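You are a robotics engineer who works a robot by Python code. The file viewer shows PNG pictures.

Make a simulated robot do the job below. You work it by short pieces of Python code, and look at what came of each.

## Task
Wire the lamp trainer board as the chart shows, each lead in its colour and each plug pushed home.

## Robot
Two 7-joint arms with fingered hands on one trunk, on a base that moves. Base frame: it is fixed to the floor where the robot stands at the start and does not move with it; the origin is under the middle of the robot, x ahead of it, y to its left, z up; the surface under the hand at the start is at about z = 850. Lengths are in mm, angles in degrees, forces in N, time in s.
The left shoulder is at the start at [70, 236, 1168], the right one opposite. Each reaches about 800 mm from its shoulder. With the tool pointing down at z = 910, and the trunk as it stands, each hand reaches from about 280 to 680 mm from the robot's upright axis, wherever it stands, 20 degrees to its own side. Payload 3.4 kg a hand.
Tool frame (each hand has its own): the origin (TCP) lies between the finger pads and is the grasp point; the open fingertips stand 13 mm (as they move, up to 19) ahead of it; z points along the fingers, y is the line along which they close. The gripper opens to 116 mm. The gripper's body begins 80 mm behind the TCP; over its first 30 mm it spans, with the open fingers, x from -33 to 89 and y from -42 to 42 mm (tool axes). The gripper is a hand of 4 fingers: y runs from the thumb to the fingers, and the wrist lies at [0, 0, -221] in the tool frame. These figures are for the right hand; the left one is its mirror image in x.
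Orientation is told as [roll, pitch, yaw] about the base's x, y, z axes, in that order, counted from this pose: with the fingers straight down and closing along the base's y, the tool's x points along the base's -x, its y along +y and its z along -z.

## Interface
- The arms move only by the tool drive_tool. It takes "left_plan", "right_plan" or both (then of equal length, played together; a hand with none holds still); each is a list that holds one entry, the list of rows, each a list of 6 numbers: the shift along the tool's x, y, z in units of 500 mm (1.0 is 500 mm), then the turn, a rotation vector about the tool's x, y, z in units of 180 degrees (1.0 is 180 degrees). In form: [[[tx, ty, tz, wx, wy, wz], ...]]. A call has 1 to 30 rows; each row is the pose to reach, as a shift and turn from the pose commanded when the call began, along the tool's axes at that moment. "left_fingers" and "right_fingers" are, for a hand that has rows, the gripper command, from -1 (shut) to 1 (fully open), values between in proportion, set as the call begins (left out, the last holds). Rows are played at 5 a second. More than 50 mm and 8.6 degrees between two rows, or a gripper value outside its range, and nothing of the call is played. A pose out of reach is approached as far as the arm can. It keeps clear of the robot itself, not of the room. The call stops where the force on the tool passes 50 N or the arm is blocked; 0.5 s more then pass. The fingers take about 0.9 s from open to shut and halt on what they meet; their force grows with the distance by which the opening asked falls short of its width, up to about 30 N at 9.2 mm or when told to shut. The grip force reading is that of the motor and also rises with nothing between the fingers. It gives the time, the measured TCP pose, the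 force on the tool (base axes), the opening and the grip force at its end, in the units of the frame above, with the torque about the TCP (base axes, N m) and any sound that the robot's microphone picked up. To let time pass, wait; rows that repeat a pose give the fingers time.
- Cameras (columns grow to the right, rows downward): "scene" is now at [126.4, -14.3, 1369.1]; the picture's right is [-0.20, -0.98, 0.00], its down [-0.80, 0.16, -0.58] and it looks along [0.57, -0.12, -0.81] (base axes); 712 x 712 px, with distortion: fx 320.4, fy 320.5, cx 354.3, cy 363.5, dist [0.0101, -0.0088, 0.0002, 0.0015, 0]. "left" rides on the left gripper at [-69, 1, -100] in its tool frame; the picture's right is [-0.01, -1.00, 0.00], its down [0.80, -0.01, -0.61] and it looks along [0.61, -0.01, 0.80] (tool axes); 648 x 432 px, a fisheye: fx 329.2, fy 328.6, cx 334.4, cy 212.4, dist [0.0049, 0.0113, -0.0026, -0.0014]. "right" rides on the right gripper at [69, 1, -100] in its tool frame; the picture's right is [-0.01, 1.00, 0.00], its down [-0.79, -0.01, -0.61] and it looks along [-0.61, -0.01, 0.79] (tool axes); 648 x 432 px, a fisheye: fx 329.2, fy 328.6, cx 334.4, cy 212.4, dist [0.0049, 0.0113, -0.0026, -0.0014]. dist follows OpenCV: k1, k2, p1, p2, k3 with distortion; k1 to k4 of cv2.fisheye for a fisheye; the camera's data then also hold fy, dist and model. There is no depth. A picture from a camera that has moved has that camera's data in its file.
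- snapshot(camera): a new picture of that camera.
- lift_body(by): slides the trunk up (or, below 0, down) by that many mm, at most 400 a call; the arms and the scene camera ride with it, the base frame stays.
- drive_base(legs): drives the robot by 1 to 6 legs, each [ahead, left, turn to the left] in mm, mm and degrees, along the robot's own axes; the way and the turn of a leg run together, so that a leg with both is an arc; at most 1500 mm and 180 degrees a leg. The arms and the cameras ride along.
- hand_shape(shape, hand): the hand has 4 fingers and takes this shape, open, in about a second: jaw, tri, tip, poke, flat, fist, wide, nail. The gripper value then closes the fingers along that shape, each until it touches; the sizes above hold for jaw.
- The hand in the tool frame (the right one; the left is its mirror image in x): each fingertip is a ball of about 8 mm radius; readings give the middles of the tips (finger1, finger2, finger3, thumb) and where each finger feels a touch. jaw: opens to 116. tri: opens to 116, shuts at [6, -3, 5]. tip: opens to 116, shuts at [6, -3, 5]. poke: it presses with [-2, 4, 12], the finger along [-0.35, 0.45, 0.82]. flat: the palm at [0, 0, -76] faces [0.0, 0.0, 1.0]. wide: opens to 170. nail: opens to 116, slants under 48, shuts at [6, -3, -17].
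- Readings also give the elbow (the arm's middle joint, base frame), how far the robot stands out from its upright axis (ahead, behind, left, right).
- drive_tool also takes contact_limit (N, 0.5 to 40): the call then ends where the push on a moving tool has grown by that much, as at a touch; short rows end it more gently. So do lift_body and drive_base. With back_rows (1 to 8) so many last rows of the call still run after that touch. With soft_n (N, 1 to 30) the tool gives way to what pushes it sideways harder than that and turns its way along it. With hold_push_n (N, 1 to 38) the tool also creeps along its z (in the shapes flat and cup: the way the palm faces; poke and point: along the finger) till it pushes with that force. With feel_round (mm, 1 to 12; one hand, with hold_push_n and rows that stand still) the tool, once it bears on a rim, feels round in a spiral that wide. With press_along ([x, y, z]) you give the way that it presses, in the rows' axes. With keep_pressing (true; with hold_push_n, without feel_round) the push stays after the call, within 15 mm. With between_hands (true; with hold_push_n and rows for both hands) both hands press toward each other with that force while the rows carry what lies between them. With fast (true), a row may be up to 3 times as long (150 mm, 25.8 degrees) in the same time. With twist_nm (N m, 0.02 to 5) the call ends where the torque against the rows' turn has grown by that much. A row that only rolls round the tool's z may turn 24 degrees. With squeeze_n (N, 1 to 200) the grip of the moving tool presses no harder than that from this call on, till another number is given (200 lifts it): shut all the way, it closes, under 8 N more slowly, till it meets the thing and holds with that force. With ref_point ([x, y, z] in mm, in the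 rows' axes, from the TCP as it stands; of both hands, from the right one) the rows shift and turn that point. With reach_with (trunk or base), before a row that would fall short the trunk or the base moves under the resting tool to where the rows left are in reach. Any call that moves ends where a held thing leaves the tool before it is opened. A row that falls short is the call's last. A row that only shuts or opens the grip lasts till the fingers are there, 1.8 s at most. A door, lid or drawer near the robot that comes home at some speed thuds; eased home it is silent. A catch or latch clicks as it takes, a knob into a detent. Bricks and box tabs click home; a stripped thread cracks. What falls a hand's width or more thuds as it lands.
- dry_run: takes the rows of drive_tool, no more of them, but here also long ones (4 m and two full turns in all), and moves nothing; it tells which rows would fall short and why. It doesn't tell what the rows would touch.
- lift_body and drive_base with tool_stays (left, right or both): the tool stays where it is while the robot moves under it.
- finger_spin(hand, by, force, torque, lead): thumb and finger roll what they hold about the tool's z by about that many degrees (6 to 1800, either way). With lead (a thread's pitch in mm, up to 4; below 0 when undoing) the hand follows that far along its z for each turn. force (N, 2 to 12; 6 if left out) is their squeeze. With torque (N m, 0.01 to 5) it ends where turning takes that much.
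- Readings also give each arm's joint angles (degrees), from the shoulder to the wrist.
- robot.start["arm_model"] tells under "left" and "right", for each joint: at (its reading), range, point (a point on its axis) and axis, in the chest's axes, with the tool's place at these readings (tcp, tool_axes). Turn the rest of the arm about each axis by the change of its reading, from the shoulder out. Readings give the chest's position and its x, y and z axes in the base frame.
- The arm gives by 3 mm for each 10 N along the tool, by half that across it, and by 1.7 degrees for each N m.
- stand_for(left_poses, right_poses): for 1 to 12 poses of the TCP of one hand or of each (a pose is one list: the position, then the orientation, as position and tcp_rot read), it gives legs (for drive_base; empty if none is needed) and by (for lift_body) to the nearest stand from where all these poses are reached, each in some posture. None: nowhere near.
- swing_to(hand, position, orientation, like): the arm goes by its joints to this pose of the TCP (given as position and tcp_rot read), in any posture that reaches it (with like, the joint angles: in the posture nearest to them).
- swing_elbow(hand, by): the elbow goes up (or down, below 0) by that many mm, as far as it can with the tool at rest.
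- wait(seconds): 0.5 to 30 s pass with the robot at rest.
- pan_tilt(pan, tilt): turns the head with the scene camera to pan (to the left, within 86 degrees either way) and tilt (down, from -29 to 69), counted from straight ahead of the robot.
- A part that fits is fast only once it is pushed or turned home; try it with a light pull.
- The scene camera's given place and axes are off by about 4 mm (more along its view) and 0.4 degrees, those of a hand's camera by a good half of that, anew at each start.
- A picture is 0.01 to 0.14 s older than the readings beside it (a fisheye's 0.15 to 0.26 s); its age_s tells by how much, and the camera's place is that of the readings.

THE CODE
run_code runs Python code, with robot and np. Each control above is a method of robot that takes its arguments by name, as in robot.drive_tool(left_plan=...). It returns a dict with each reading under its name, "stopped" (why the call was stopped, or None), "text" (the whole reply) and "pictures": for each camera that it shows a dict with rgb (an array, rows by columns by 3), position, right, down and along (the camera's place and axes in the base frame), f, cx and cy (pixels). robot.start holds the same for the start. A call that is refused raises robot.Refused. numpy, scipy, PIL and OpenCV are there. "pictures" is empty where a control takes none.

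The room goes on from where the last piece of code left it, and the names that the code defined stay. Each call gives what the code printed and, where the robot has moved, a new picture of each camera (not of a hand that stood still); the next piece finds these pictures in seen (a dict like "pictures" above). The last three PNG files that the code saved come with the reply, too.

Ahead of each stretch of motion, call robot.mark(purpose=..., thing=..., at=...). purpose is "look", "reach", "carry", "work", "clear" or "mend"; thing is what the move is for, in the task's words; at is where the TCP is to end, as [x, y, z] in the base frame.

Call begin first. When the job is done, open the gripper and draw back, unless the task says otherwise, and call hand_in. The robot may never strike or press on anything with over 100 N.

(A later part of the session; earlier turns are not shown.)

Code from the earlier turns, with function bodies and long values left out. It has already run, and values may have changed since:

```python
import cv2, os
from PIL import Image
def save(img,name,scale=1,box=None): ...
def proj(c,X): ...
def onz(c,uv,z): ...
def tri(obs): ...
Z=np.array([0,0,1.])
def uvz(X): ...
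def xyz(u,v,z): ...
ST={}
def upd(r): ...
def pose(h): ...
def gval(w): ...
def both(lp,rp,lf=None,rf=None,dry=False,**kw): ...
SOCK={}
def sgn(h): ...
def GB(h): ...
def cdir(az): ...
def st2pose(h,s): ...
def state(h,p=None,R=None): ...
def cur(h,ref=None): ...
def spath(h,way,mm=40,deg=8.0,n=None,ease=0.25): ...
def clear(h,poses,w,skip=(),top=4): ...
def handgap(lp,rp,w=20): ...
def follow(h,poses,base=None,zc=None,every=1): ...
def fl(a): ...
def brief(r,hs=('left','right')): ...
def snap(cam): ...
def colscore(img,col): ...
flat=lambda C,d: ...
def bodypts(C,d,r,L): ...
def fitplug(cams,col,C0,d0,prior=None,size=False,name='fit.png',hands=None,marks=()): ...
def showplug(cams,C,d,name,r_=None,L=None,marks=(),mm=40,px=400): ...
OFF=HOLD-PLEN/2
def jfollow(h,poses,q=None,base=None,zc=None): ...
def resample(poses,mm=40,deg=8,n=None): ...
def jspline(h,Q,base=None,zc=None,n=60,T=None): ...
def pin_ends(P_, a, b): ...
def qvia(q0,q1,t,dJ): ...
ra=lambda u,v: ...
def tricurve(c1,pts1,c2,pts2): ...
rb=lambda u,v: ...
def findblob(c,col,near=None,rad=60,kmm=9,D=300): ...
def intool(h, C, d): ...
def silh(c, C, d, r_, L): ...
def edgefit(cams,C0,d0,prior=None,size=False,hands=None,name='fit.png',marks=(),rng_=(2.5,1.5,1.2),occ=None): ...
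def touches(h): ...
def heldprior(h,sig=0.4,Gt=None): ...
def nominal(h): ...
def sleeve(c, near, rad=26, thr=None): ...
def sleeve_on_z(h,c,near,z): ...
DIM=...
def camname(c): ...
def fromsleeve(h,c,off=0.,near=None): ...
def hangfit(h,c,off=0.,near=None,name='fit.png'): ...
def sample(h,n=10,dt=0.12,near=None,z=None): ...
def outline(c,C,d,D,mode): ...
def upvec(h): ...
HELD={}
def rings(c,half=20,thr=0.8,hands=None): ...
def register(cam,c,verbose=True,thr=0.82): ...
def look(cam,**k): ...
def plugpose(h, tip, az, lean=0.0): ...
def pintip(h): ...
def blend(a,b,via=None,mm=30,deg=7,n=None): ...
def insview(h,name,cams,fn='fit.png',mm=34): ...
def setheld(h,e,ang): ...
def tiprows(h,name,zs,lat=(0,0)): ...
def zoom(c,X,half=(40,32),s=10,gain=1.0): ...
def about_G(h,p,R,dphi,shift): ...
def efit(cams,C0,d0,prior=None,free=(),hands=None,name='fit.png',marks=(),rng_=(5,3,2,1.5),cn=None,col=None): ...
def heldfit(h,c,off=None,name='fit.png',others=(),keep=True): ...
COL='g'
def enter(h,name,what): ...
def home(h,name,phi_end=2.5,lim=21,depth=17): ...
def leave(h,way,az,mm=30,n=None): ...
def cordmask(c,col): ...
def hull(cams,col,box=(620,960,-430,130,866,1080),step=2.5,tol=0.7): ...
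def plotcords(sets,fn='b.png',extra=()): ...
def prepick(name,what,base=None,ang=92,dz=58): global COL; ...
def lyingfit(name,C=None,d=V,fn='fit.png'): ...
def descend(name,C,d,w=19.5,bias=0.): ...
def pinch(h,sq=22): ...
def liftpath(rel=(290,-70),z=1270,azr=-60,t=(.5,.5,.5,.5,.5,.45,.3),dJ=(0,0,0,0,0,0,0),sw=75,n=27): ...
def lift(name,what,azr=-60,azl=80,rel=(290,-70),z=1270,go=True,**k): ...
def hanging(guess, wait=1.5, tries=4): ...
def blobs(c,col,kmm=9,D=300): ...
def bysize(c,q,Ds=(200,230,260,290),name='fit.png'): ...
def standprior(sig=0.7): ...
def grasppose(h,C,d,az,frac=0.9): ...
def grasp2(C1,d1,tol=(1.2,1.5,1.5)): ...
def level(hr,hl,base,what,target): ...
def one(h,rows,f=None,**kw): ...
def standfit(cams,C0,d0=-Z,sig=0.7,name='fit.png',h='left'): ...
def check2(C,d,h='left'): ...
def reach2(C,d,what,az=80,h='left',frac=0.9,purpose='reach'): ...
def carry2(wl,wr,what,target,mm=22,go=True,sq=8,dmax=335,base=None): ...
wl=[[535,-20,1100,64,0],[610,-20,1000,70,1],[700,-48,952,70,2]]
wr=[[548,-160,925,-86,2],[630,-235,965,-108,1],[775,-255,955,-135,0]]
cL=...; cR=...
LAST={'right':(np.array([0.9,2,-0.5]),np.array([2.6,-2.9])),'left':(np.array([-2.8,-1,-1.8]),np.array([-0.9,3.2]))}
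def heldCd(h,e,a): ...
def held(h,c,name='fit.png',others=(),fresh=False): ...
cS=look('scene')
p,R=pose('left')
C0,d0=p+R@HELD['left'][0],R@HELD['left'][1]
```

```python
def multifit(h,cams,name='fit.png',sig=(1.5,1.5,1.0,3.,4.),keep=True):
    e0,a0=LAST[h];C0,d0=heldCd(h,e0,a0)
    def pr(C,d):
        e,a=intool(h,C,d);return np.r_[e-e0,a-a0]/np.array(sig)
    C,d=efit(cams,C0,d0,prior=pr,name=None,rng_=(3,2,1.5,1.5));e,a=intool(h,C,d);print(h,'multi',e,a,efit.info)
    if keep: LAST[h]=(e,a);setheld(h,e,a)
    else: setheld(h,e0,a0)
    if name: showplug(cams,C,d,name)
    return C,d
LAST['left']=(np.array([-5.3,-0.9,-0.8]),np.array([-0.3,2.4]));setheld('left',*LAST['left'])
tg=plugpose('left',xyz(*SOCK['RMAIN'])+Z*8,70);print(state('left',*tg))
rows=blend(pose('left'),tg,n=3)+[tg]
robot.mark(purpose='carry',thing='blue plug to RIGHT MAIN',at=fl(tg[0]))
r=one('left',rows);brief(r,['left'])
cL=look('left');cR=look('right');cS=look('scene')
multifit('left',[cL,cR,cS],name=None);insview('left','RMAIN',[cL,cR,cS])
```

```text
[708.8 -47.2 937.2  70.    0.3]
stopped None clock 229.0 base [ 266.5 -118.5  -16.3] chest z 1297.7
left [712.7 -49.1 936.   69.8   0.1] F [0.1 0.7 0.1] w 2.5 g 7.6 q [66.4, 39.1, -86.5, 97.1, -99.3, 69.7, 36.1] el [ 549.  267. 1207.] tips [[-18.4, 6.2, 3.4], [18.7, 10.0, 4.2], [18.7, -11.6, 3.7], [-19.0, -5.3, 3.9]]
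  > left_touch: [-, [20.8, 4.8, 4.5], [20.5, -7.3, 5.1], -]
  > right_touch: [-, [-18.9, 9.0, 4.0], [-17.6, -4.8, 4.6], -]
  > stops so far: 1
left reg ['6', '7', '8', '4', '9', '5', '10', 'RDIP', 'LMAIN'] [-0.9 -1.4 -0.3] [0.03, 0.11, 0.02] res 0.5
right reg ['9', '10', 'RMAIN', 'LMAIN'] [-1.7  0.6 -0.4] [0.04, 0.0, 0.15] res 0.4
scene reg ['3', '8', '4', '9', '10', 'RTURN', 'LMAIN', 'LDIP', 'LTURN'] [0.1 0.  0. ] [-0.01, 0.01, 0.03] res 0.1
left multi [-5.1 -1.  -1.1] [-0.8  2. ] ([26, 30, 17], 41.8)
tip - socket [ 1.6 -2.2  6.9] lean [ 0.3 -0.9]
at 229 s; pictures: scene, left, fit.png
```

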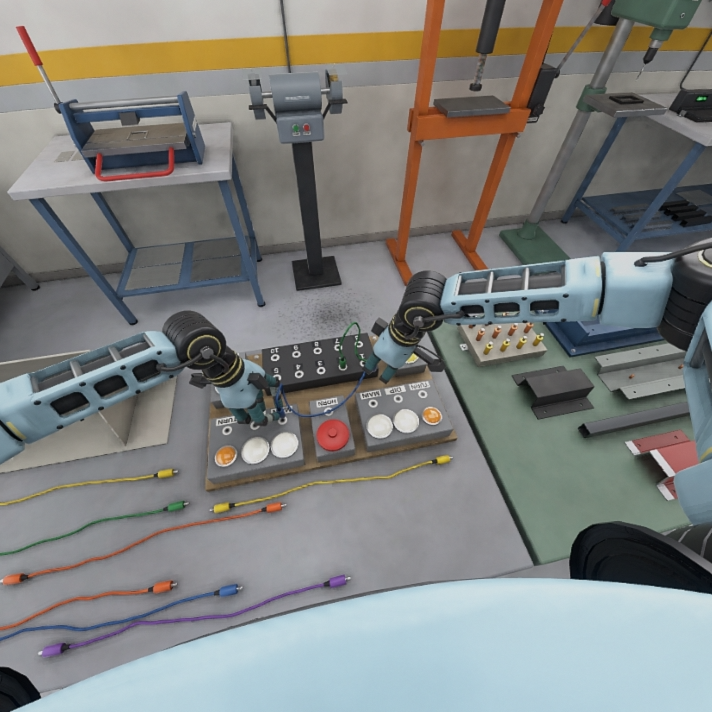

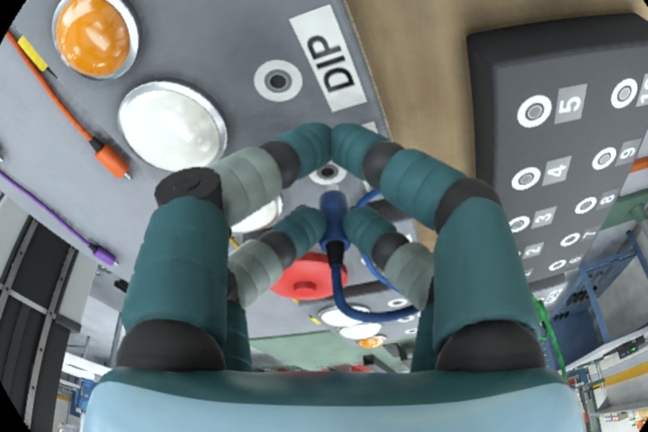

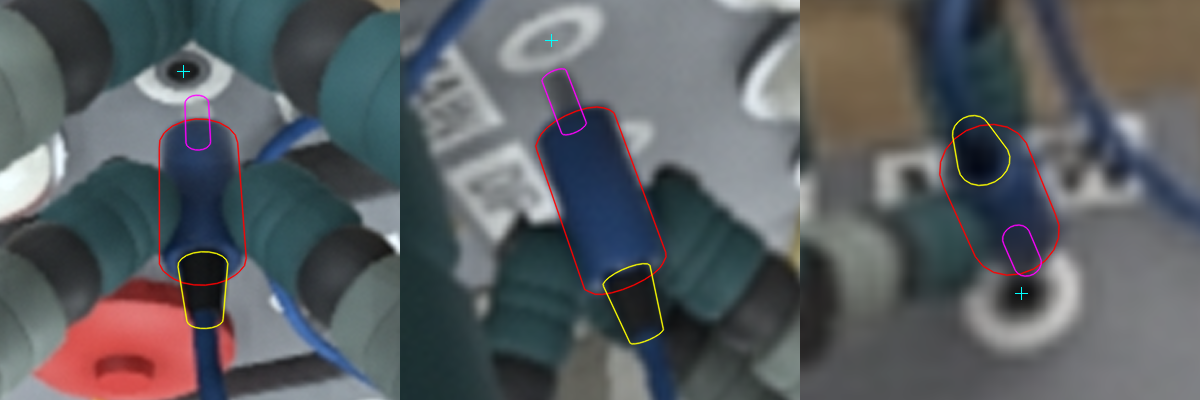

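```python
r=upd(robot.wait(seconds=0.5));brief(r,['left'])
cL=look('left');cR=look('right');cS=look('scene');print(state('left'))
multifit('left',[cL,cR,cS],name=None);insview('left','RMAIN',[cL,cR,cS])
```

```text
stopped None clock 229.5 base [ 266.5 -118.5  -16.3] chest z 1297.7
left [712.9 -49.  936.4  69.8   0.1] F [-0.1  0.3 -0.9] w 2.5 g 7.6 q [66.4, 39.1, -86.5, 97.1, -99.3, 69.7, 36.1] el [ 549.  267. 1207.] tips [[-18.4, 6.2, 3.4], [18.7, 10.0, 4.2], [18.7, -11.6, 3.7], [-19.0, -5.3, 3.9]]
  > left_mean force: [-0.23, -0.28, -0.01]
  > left_touch: [-, [21.9, 5.5, 4.8], [20.9, -6.4, 4.8], -]
  > right_mean force: [0.39, -0.45, 0.06]
  > right_touch: [-, [-19.6, 8.7, 3.5], [-18.1, -5.1, 5.0], -]
  > stops so far: 1
left reg ['6', '7', '8', '4', '9', '5', '10', 'RDIP', 'LMAIN'] [-0.8 -1.4 -0.3] [0.01, 0.09, 0.03] res 0.6
right reg ['9', '10', 'RMAIN', 'LMAIN'] [-1.7  0.6 -0.4] [0.05, 0.01, 0.13] res 0.5
scene reg ['3', '8', '4', '9', '10', 'RTURN', 'LMAIN', 'LDIP', 'LTURN'] [0. 0. 0.] [-0.01, 0.02, 0.03] res 0.1
[710.4 -49.2 936.2  69.8   0.1]
left multi [-5.  -1.  -1.2] [-0.8  2. ] ([26, 31, 17], 47.8)
tip - socket [ 1.9 -2.1  7.4] lean [ 0.3 -0.9]
at 230 s; pictures: scene, fit.png
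```

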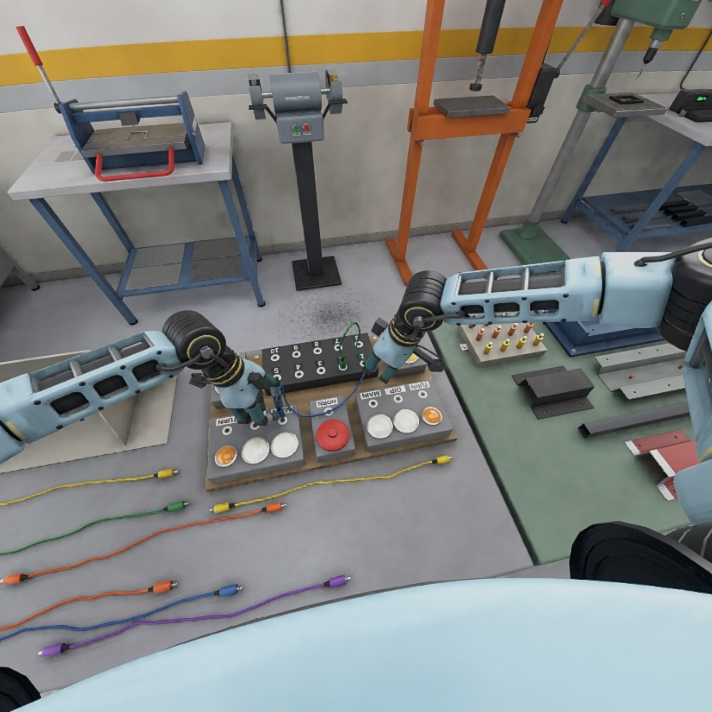

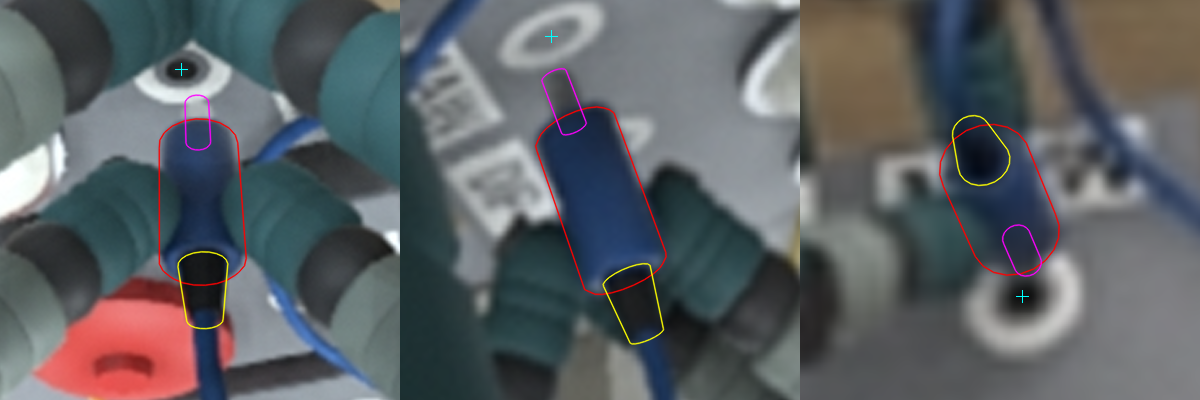

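```python
c=enter('left','RMAIN','blue plug into RIGHT MAIN')
cR=look('right');cS=look('scene');multifit('left',[c,cR,cS],name=None,keep=False);insview('left','RMAIN',[c,cR,cS])
```

```text
stopped None clock 232.0 base [ 266.5 -118.5  -16.3] chest z 1297.7
left [709.2 -45.7 922.9  69.8   0.1] F [0.2 0.9 0. ] w 1.4 g 7.9 q [65.2, 39.6, -87.1, 96.8, -100.1, 68.4, 35.5] el [ 548.  270. 1204.] tips [[-18.4, 6.2, 3.4], [19.1, 4.8, 2.2], [19.2, -7.2, 3.2], [-19.0, -5.3, 3.9]]
  > right_touch: [-, [-19.2, 8.8, 3.2], [-18.4, -5.3, 5.2], -]
  > stops so far: 1
left reg ['6', '7', '8', '4', '9', '5', 'RDIP', 'LMAIN'] [-0.8 -1.5 -0.4] [0.03, 0.04, -0.05] res 0.7
tip - socket [-0.5  1.8 -4.2]
right reg ['9', '10', 'LMAIN'] [-1.7  0.7 -0.4] [0.0, -0.0, 0.18] res 0.3
scene reg ['3', '8', '4', '9', '5', '10', 'RTURN', 'RMAIN', 'LMAIN', 'LDIP', 'LTURN'] [0.1 0.  0. ] [-0.01, 0.01, 0.02] res 0.2
left multi [-5.8 -3.5 -1.2] [-0.8  5.7] ([0, 7, 2], 14.6)
tip - socket [-0.5  1.8 -4.2] lean [ 0.3 -0.9]
at 232 s; pictures: scene, left, a.png, fit.png
```

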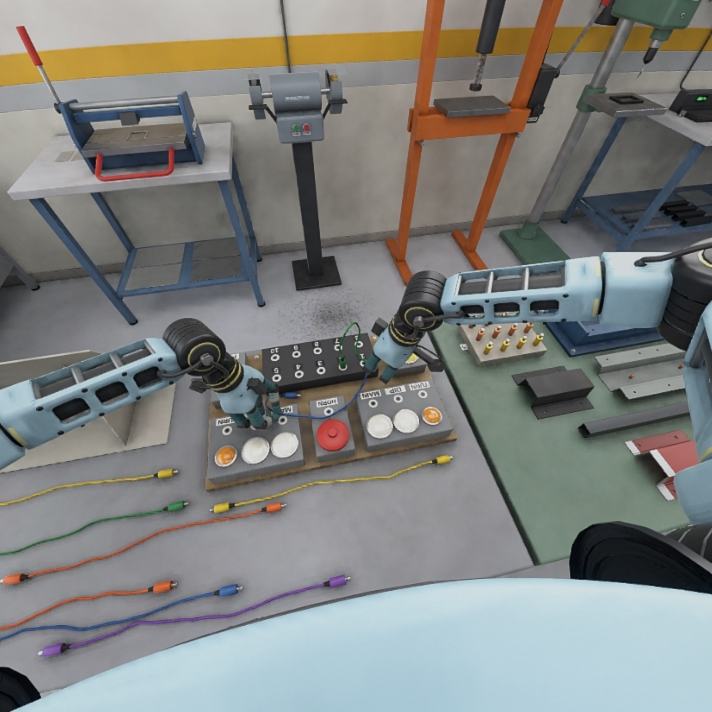

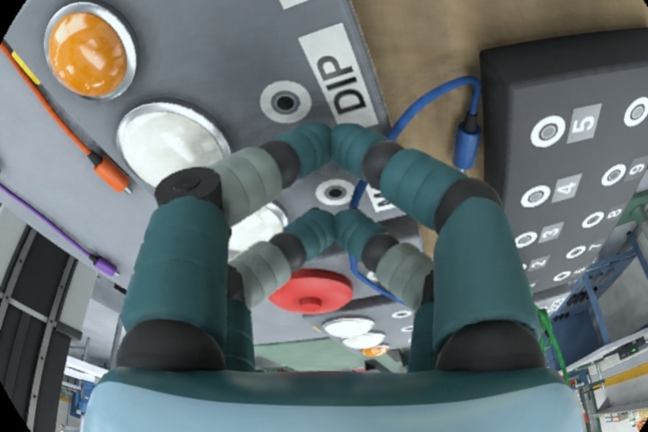

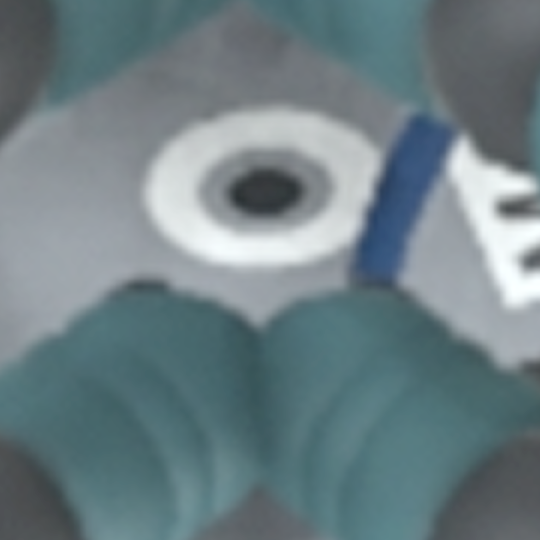

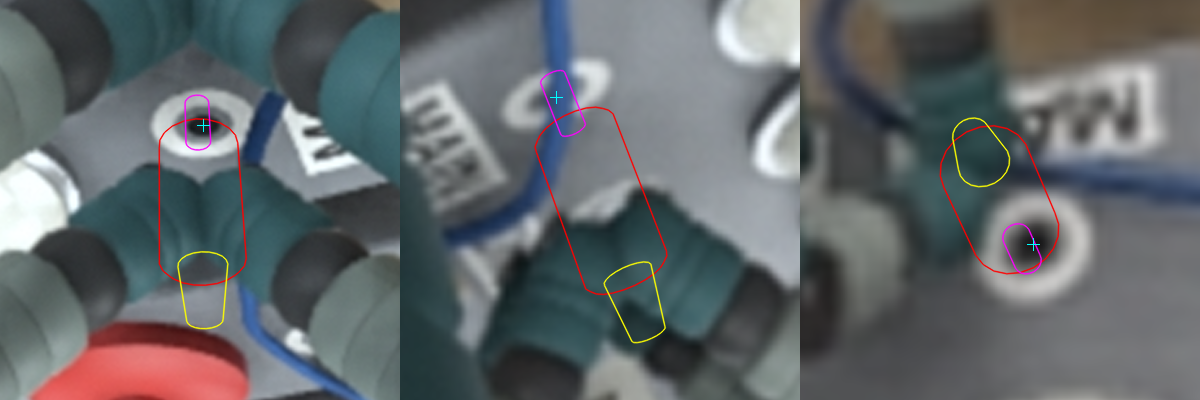

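```python
snap('left');snap('right');sl=cur('left',70);sr=cur('right',-135)
wr=[sr,[752,-215,1080,-120,-4],[700,-160,1215,-100,-14],[625,-145,1268,-80,-8],[562,-160,1275,-64,0]]
rp=spath('right',wr,mm=21,deg=6)
wl=[sl,[695,-30,965,72,0],[620,5,975,78,0],[562,-15,945,80,0]]
lp=spath('left',wl,n=11);lp+=[lp[-1]]*(len(rp)-11)
print(len(rp),follow('left',lp),follow('right',rp))
for q,e,el in jfollow('right',rp)[::3]: print(q.round(),round(e,1),el.round())
print(clear('left',lp[1:],25),clear('right',rp,14),handgap(lp,rp))
print(both(lp,rp,dry=True).split('\n')[0])
```

```text
22 end q [  60.   61.  -91.  134. -112.   67.   63.] elbow [ 475.  342. 1220.] maxerr 0.0 min margin 10 low elbow 1212 end q [117.  41. -81. 118. -50.  90.  57.] elbow [ 532. -515. 1405.] maxerr 0.0 min margin 25 low elbow 1297
[  93.   45. -113.  104.  -97.   54.  103.] 0.0 [ 546. -532. 1297.]
[  98.   47. -109.  108.  -91.   59.   97.] 0.0 [ 540. -539. 1317.]
[ 102.   48. -105.  111.  -84.   63.   90.] 0.0 [ 534. -543. 1334.]
[105.  50. -99. 113. -77.  64.  84.] 0.0 [ 528. -546. 1346.]
[107.  50. -93. 114. -69.  67.  76.] 0.0 [ 525. -546. 1357.]
[111.  47. -88. 112. -60.  75.  69.] 0.0 [ 529. -535. 1373.]
[114.  43. -84. 114. -54.  84.  62.] 0.0 [ 534. -520. 1392.]
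[117.  41. -81. 118. -50.  90.  57.] 0.0 [ 532. -515. 1405.]
[(36.3, 'lamp3', 'Atip', 0), (36.5, 'hlR', 'Atip', 20), (40.6, 'lamp58', 'Atip', 7), (45.0, 'lamp-52', 'Btip', 0)] [(54.3, 'hlL', 'Atip', 0), (61.5, 'plug2', 'Btip', 0), (62.7, 'fuse', 'Atip', 0), (63.4, 'fogL', 'Atip', 0)] (167, 'Bfin', 'Bfin', 0)
every row is in reach
at 232 s; pictures: scene
```

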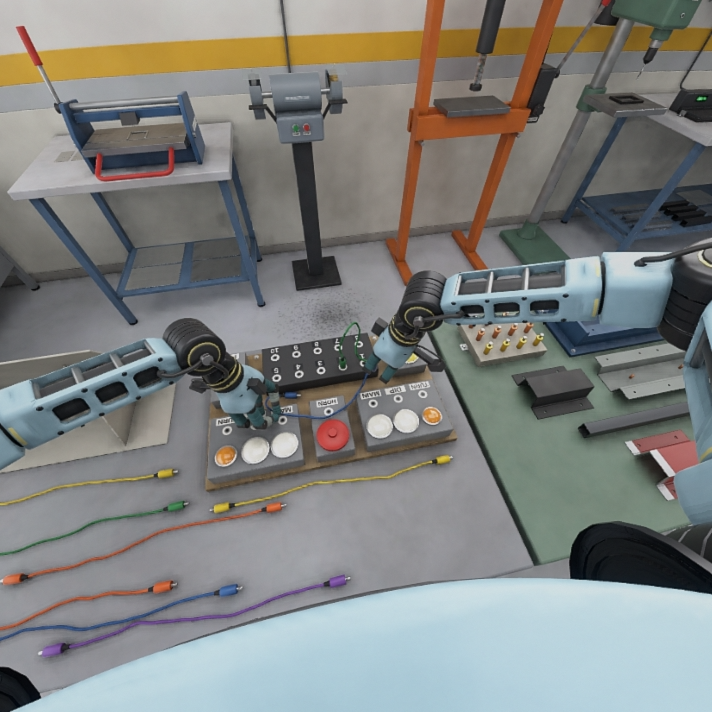

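```python
wr=[sr,[755,-210,1080,-120,-2],[715,-135,1215,-100,-8],[635,-120,1272,-80,-5],[545,-125,1275,-62,0]]
rp=spath('right',wr,mm=19,deg=6)
wl=[sl,[695,-30,965,72,0],[620,5,975,78,0],[555,-10,945,80,0]]
lp=spath('left',wl,n=11);lp+=[lp[-1]]*(len(rp)-11)
t=both(lp,rp,dry=True).split('\n')[0];print(len(rp),t,follow('right',rp),handgap(lp,rp))
if t.startswith('every'):
    robot.mark(purpose='mend',thing='loose plug of the blue lead',at=fl(lp[-1][0]))
    r=both(lp,rp,lf=gval(25),rf=-1,squeeze_n=8);brief(r)
    cS=snap('scene');cL=snap('left');print([b for b in blobs(cS,'b',7,550) if 230<b[0][0]<420 and 400<b[0][1]<580],blobs(cL,'b',9,220))
```

```text
26 every row is in reach end q [116.  34. -79. 117. -51.  89.  61.] elbow [ 549. -486. 1411.] maxerr 0.0 min margin 26 low elbow 1296 (146, 'wrist', 'Btip', 24)
stopped None clock 238.2 base [ 266.5 -118.5  -16.3] chest z 1297.0
left [555.2 -11.8 943.   80.    0.1] F [-0.7  0.2  1. ] w 24.6 g 0.0 q [59.0, 61.8, -90.5, 135.4, -114.1, 67.8, 64.6] el [ 469.  346. 1217.] tips [[-19.2, 21.0, 5.0], [19.5, 19.9, 4.0], [18.6, -19.8, 5.0], [-17.7, -20.7, 5.0]]
right [ 543.9 -126.4 1276.6  -61.9    0.1] F [-0.   0.4 -0.6] w 2.2 g 8.2 q [117.1, 34.9, -78.5, 118.0, -49.7, 88.8, 61.3] el [ 546. -491. 1412.] tips [[19.6, 7.7, 4.3], [-19.1, 15.0, 3.7], [-18.8, -10.3, 4.3], [19.3, -4.2, 4.2]]
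  > right_touch: [-, [-17.9, 9.1, 4.1], [-18.2, -5.5, 3.8], -]
  > stops so far: 1
[([333.8, 463.8], 104)] [([122.8, 44.5], 1144)]
at 239 s; pictures: scene, right, left
```

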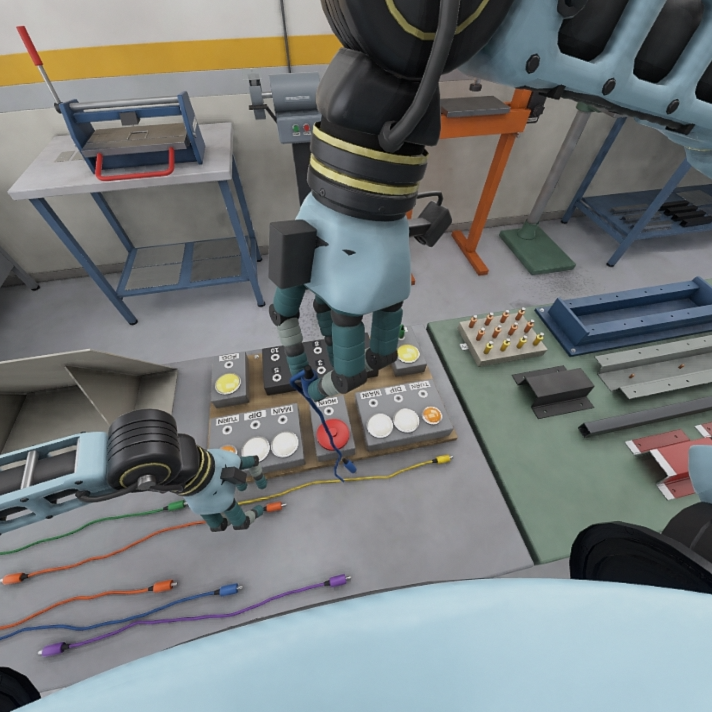

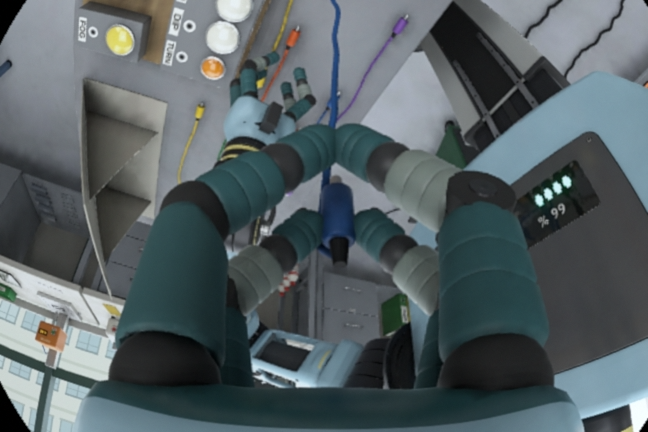

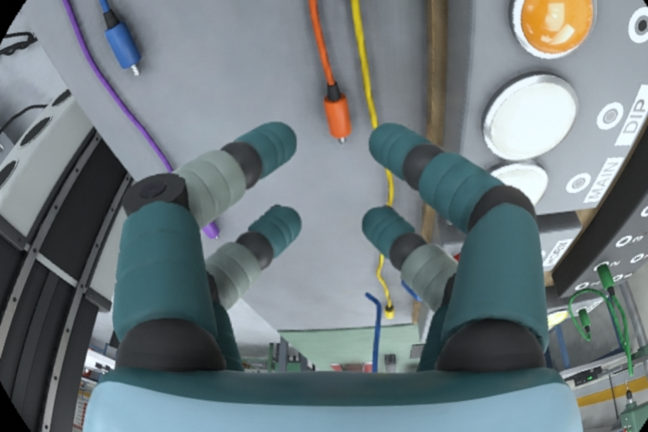

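```python
def watch(h,n=3,dt=0.5,Ds=(190,230,270,310)):
    out=[];ims=[]
    for k in range(n):
        if k: r=upd(robot.wait(seconds=dt))
        cS=snap('scene');cH=snap(h);ims.append(np.vstack([cv2.resize(cS['rgb'][400:560,240:400],None,fx=3,fy=3,interpolation=cv2.INTER_CUBIC),cv2.resize(cH['rgb'],(480,320))]))
        bs=[b for b in blobs(cS,COL,7,550) if 250<b[0][0]<400 and 420<b[0][1]<560 and b[1]<200];bh=[b for b in blobs(cH,COL,9,250) if 230<b[0][0]<440 and 130<b[0][1]<370]
        print(ST['clock'],bs,bh)
        if bh:
            C,d=bysize(cH,bh[0][0],Ds=Ds,name=None);out.append((C,d,cH,cS))
    Image.fromarray(np.hstack(ims)).save('a.png');return out
o=watch('left',3,1.1)
```

```text
238.2 [([338.8, 459.3], 128)] []
243.8 [([344.9, 495.7], 100), ([329.5, 519.5], 24)] [([330.1, 274.4], 367)]
[ 526.1 -154.2  893.8] [ 32.8 -53.8 -77.6] ([19], 12.5)
246.2 [([337.5, 465.8], 96), ([326.0, 475.0], 17)] []
at 247 s; pictures: scene, a.png
```

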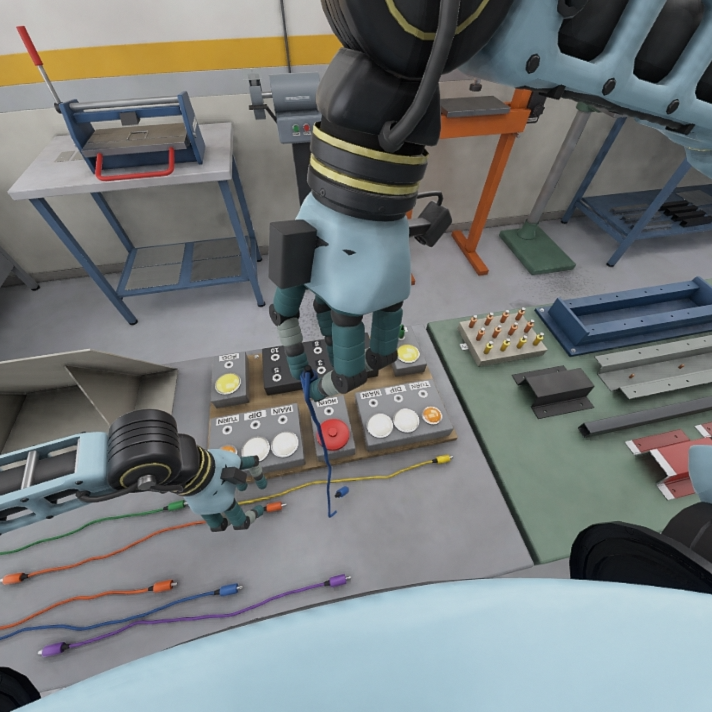

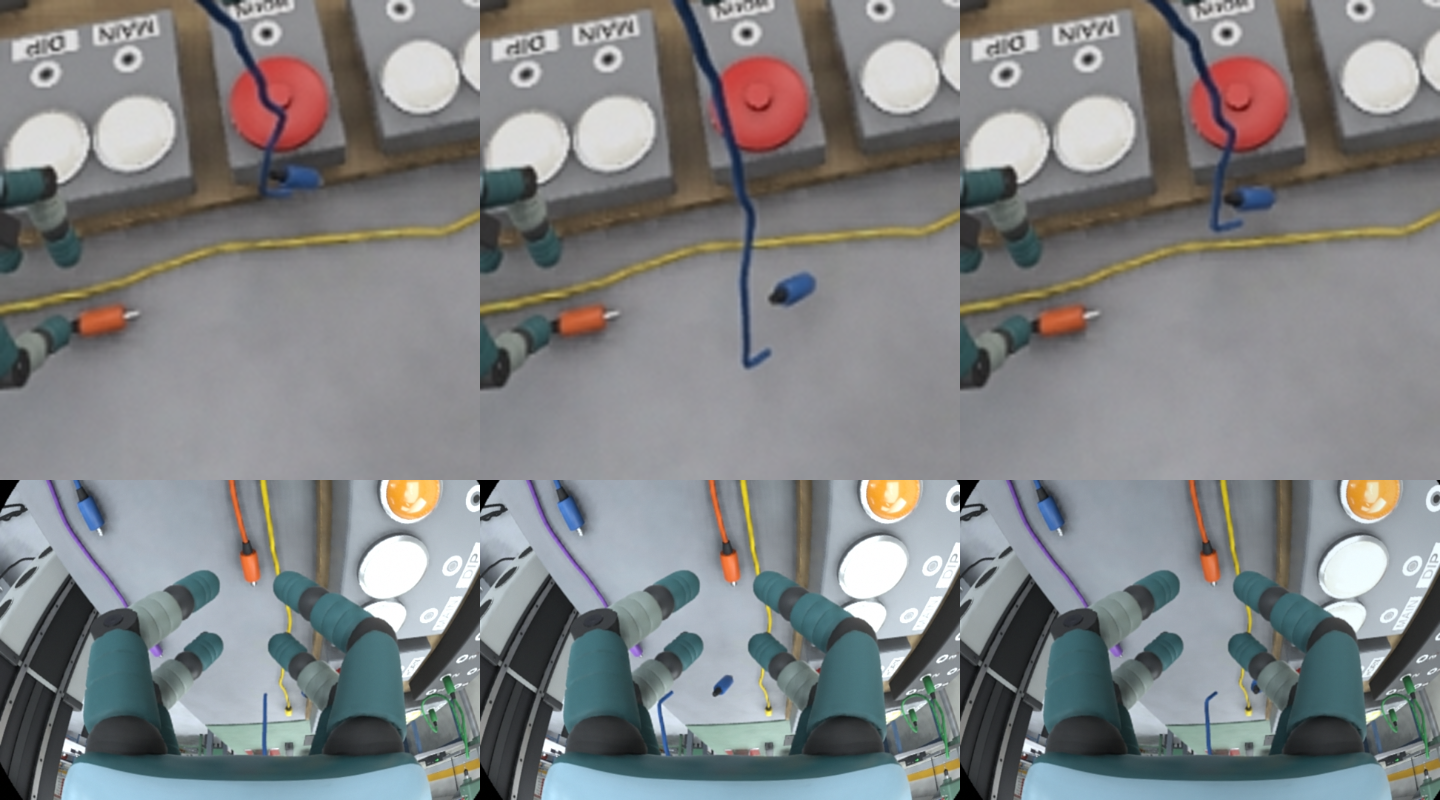

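```python
s=cur('right',-62)
rp=[st2pose('right',[540,-116,z,az,0]) for z,az in ((1272,-66),(1266,-70),(1261,-74),(1257,-78),(1254,-81),(1252,-82),(1251,-82),(1250,-82),(1250,-82))]
rp=[(p+xyz(*(s[:2]-[540,-116]),0)*max(0,1-(i+1)/6),R) for i,(p,R) in enumerate(rp)]
r=one('right',rp);brief(r,['right'])
r=upd(robot.wait(seconds=1.0))
o=watch('left',2,1.1)
```

```text
stopped None clock 252.2 base [ 266.5 -118.5  -16.3] chest z 1297.0
right [ 541.1 -116.6 1248.1  -81.9   -0.1] F [-0.  -0.6 -0.5] w 2.2 g 8.2 q [119.8, 36.7, -82.5, 126.0, -54.1, 80.4, 84.0] el [ 539. -496. 1418.] tips [[19.6, 7.7, 4.3], [-19.1, 15.0, 3.7], [-18.8, -10.3, 4.3], [19.3, -4.2, 4.2]]
  > right_touch: [-, [-18.5, 8.7, 4.0], [-18.7, -4.8, 3.9], -]
  > stops so far: 1
253.3 [([331.1, 527.4], 134)] []
254.9 [([314.0, 512.0], 17), ([328.8, 516.8], 105)] [([319.7, 227.3], 344)]
[ 514.9 -161.1  840.1] [ 44.4  -7.3 -89.3] ([19], 34.4)
at 255 s; pictures: scene, right, a.png
```

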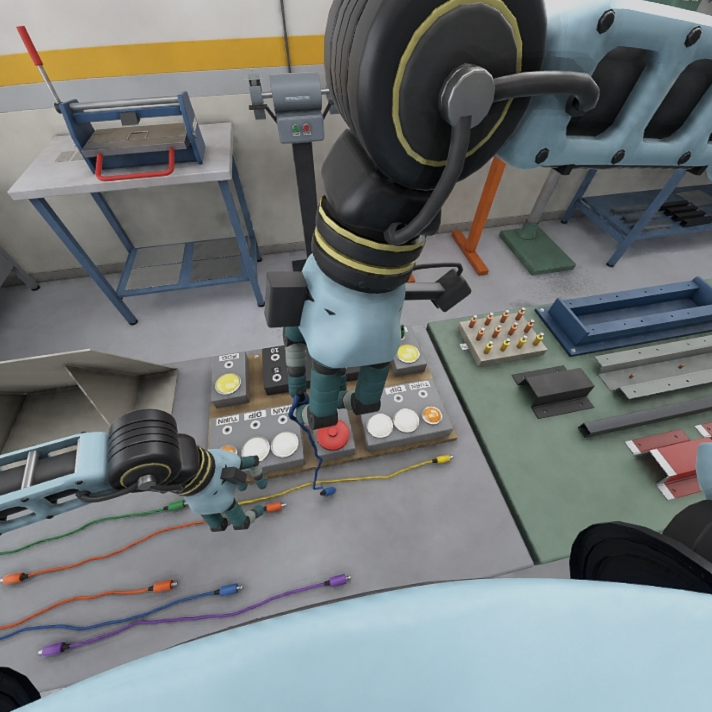

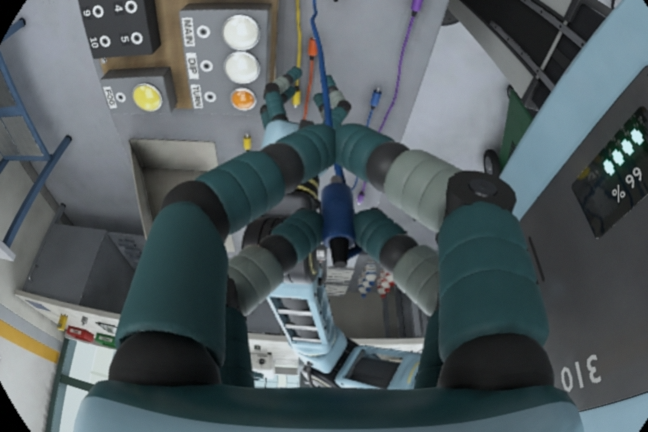

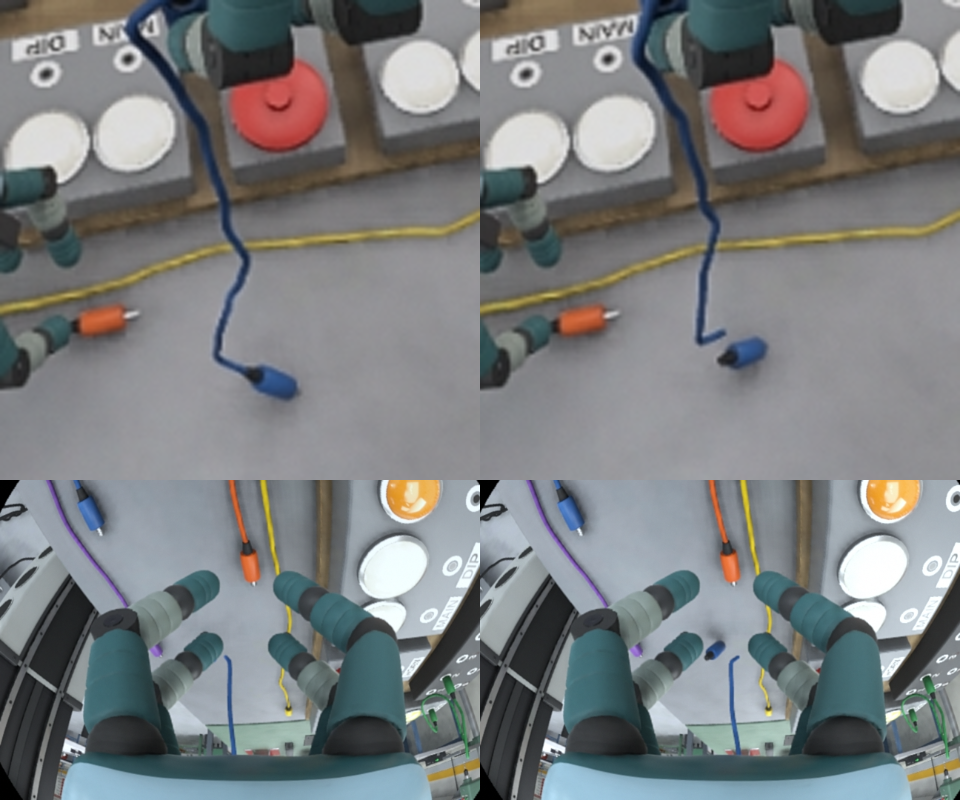

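```python
def anyfit(cams,C0,d0s,prior=None,name='fit.png',Ds=(0,)):
    best=None;c=cams[0];rr=(C0-c['position']);rr/=np.linalg.norm(rr)
    for d0 in d0s:
        for D in Ds:
            d0=np.array(d0,float);d0/=np.linalg.norm(d0)
            C,d=efit(cams,C0+rr*D,d0,prior=prior or (lambda C,d:(d-d0)*3),name=None);sc=efit.info[1]-2*sum(efit.info[0])
            if best is None or sc<best[0]: best=(sc,C,d,efit.info)
    _,C,d,inf=best;du=uvz(d*100)
    if name: showplug(cams,C,d,name)
    print('plug',uvz(C),'tilt %.1f toward az %.0f'%(np.degrees(np.arccos(-d[2])),np.degrees(np.arctan2(du[1],du[0]))),'tip z %.1f'%(C+d*22.5)[2],inf);return C,d
def tdir(t,az): return -Z*np.cos(np.radians(t))+cdir(az)*np.sin(np.radians(t))
cH=o[-1][2]
C,d=anyfit([cH],onz(cH,(319.7,227.3),870),[tdir(40,a) for a in(-50,-70,-90)],Ds=(-15,0,15))
```

```text
plug [ 521.8 -122.4  865.9] tilt 37.8 toward az -57 tip z 848.1 ([38], 8.6)
at 255 s; pictures: fit.png
```

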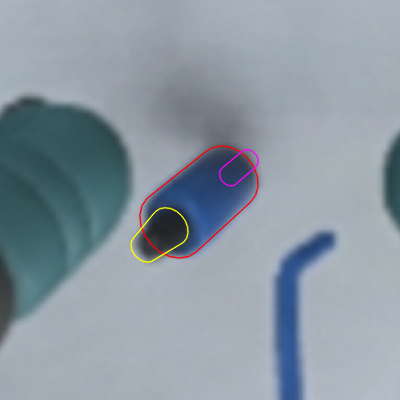

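```python
p,R=pose('right');r=one('right',[(p-Z*2,R),(p-Z*3,R),(p-Z*3,R)]);r=upd(robot.wait(seconds=1.5));print(cur('right'))
def seeplug(h,C,d,Ds=(-15,0,15),two=True):
    cS=look('scene',verbose=False);cH=snap(h)
    bs=sorted([b for b in blobs(cS,COL,7,550) if 40<b[1]<220],key=lambda b:np.linalg.norm(proj(cS,C)[0]-b[0]))[:1];bh=sorted(blobs(cH,COL,9,250),key=lambda b:np.linalg.norm(proj(cH,C)[0]-b[0]))[:1]
    X,e=tri([(cS,bs[0][0]),(cH,bh[0][0])]);print(ST['clock'],bs,bh,uvz(X),np.round(e,1))
    du=uvz(d*100);t=np.degrees(np.arccos(-d[2]));a=np.degrees(np.arctan2(du[1],du[0]))
    return anyfit([cH,cS],X,[tdir(t,a+k) for k in(-25,0,25)]+([-Z] if t<15 else []))+(cH,cS)
C,d,cH,cS=seeplug('left',C,d)
r=upd(robot.wait(seconds=0.5));C,d,cH,cS=seeplug('left',C,d)
```

```text
[ 539.9 -116.1 1245.4  -81.9   -0.1]
261.5 [([331.2, 516.2], 122)] [([122.4, 44.2], 1132)] [487.9 -26.5 886.1] [ 59.6 166.2]
plug [487.9 -26.5 886.1] tilt 37.8 toward az -82 tip z 868.3 ([0, 0], 0.0)
263.1 [([327.9, 517.6], 135)] [([313.9, 223.6], 447)] [ 517.3 -114.5  864.5] [2.  3.9]
plug [ 516.2 -112.9  862.9] tilt 46.2 toward az -154 tip z 847.3 ([13, 40], 19.8)
at 264 s; pictures: scene, fit.png
```

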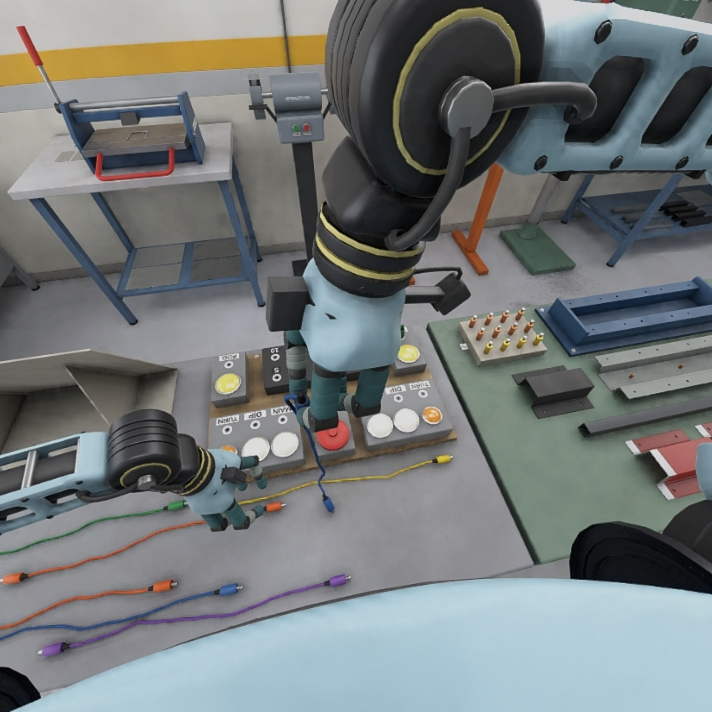

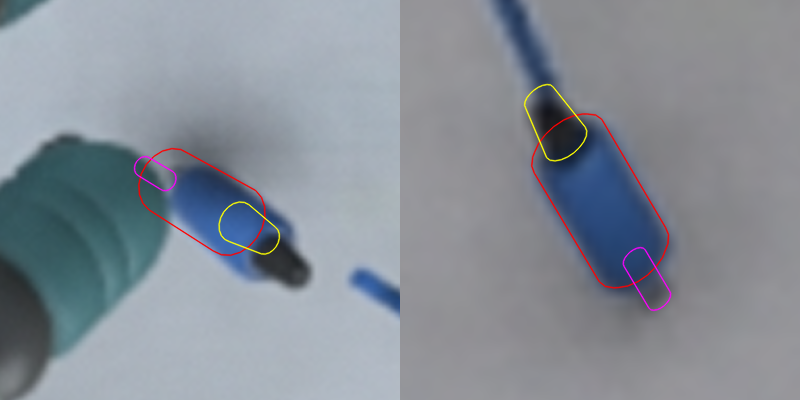

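```python
C,d=anyfit([cH],onz(cH,(313.9,223.6),872),[tdir(40,a) for a in(-130,-155,-175)],Ds=(-15,0,15))
```

```text
plug [ 521.4 -118.3  864.8] tilt 41.8 toward az -170 tip z 848.0 ([38], 11.6)
at 264 s; pictures: fit.png
```

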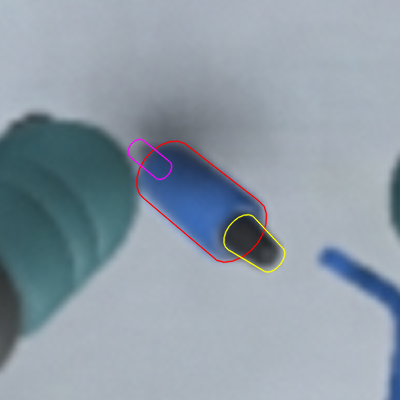

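```python
r=upd(robot.wait(seconds=6))
for k in range(3):
    cS=look('scene',verbose=False);cH=snap('left');print(ST['clock'],[b for b in blobs(cS,COL,7,550) if 250<b[0][0]<400 and 420<b[0][1]<560 and b[1]<200],[b for b in blobs(cH,COL,9,250) if 230<b[0][0]<440 and 130<b[0][1]<370],touches('right'))
    if k<2: r=upd(robot.wait(seconds=0.5))
Image.fromarray(np.hstack([cv2.resize(cS['rgb'][460:560,280:380],None,fx=6,fy=6,interpolation=cv2.INTER_CUBIC),cv2.resize(cH['rgb'][160:310,250:400],None,fx=4,fy=4,interpolation=cv2.INTER_CUBIC)])).save('a.png')
```

```text
273.1 [([330.7, 503.7], 116)] [([335.3, 226.4], 155)] [None, array([-19.3,   9.5,   3.9]), array([-18.3,  -5.1,   4.3]), None]
273.6 [([330.4, 503.7], 120)] [([335.3, 226.3], 157)] [None, array([-18.7,   9. ,   4.3]), array([-18.1,  -5. ,   4. ]), None]
274.1 [([330.4, 503.7], 120)] [([335.3, 226.3], 157)] [None, array([-19.3,   8.6,   4.4]), array([-17.4,  -5.4,   4.1]), None]
at 274 s; pictures: scene, a.png
```

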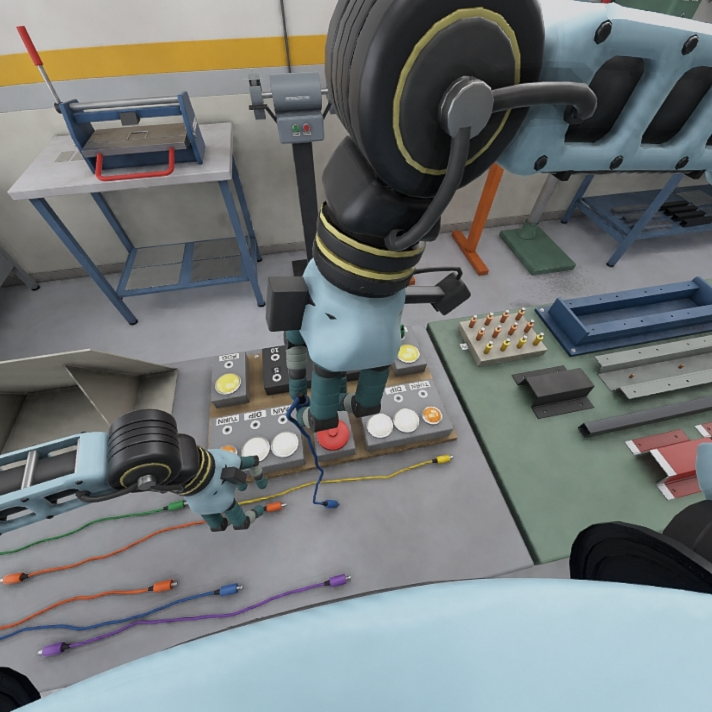

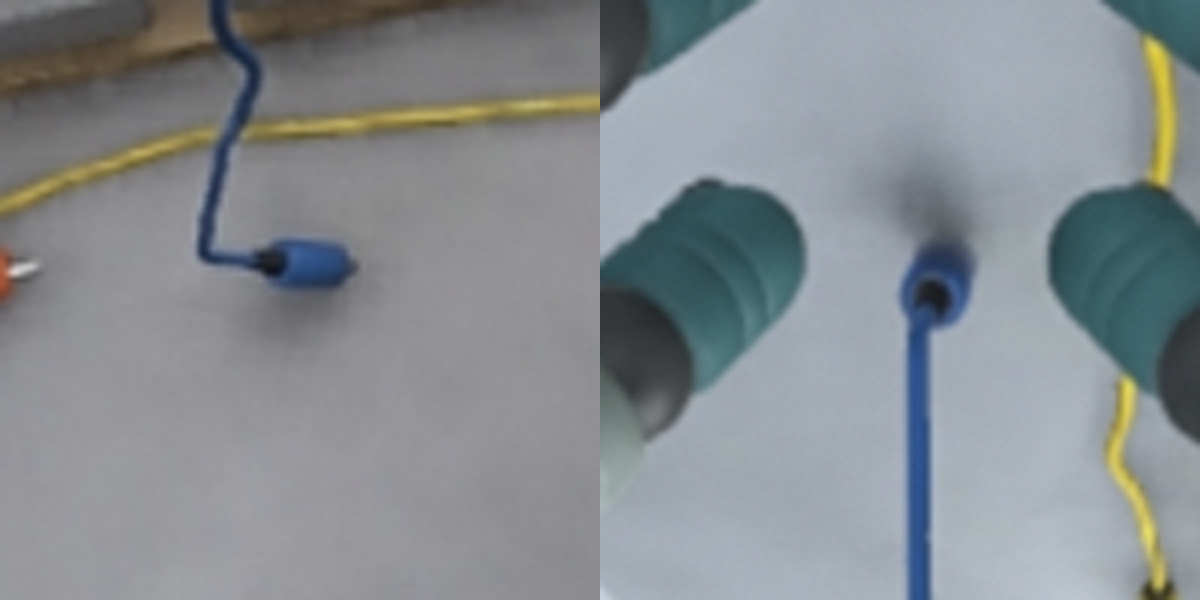

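```python
X,e=tri([(cS,(330.4,503.7)),(cH,(335,226))]);print(uvz(X),e)
C,d=anyfit([cH,cS],X,[tdir(42,a) for a in(-80,-100)])
g=hull([cS,cH],'b',box=(500,590,-160,-60,870,1000),step=1.5,tol=0.8)
for z in range(870,1000,10):
    m=(g[:,2]>=z)&(g[:,2]<z+10)
    if m.any(): print(z,g[m].mean(0).round(1),g[m].std(0).round(1),m.sum())
G=uvz(C-d*OFF)+[0,0,32];tg=np.r_[G,84,-32];pre=tg+np.r_[uvz(cdir(84))*45+[0,0,12],0,0]
lp=spath('left',[cur('left',80),pre,tg],mm=20,deg=6);print(len(lp),follow('left',lp),clear('left',lp,25))
p,R=pose('right');print(handgap(lp,[(p+Z*32,R)]*len(lp)),both(lp,None,dry=True).split('\n')[0])
```

```text
[ 536.5 -121.8  865. ] [0.10447311584724435, 0.21385189894672155]
plug [ 535.7 -121.9  870. ] tilt 43.2 toward az -92 tip z 853.6 ([35, 39], 26.3)
870 [ 535.4 -119.   874.4] [4.2 9.3 3. ] 1157
880 [ 535.2 -113.1  884.9] [ 4.7 13.1  3. ] 983
890 [ 534.4 -112.9  894.6] [ 4.3 13.5  2.5] 727
900 [ 533.  -114.9  904.2] [ 2.8 12.9  3. ] 607
910 [ 532.9 -114.2  914.4] [ 3.2 13.3  3. ] 347
920 [ 534.2 -107.9  924.2] [ 3.5 12.9  2.5] 142
930 [536.3 -99.2 934.1] [2.1 5.5 3. ] 95
940 [536.7 -99.7 945.1] [1.4 1.7 3.1] 77
950 [ 537.5 -101.8  954.9] [1.3 1.7 2.6] 69
960 [ 538.5 -103.4  964.5] [1.3 1.9 3.1] 74
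970 [ 539.6 -105.5  975. ] [1.2 1.7 3. ] 71
980 [ 540.7 -107.   982.7] [1.2 1.8 1.4] 33
9 end q [  43.   55.  -92.  121. -104.   30.   46.] elbow [ 461.  325. 1166.] maxerr 0.0 min margin 10 low elbow 1166 [(20.4, 'hlR', 'Afin', 7), (21.8, 'table', 'Atip', 8), (23.0, 'oA_R', 'Atip', 5), (26.3, 'lamp-52', 'Afin', 7)]
(165, 'wrist', 'Btip', 0) every row is in reach
at 274 s; pictures: scene, fit.png
```

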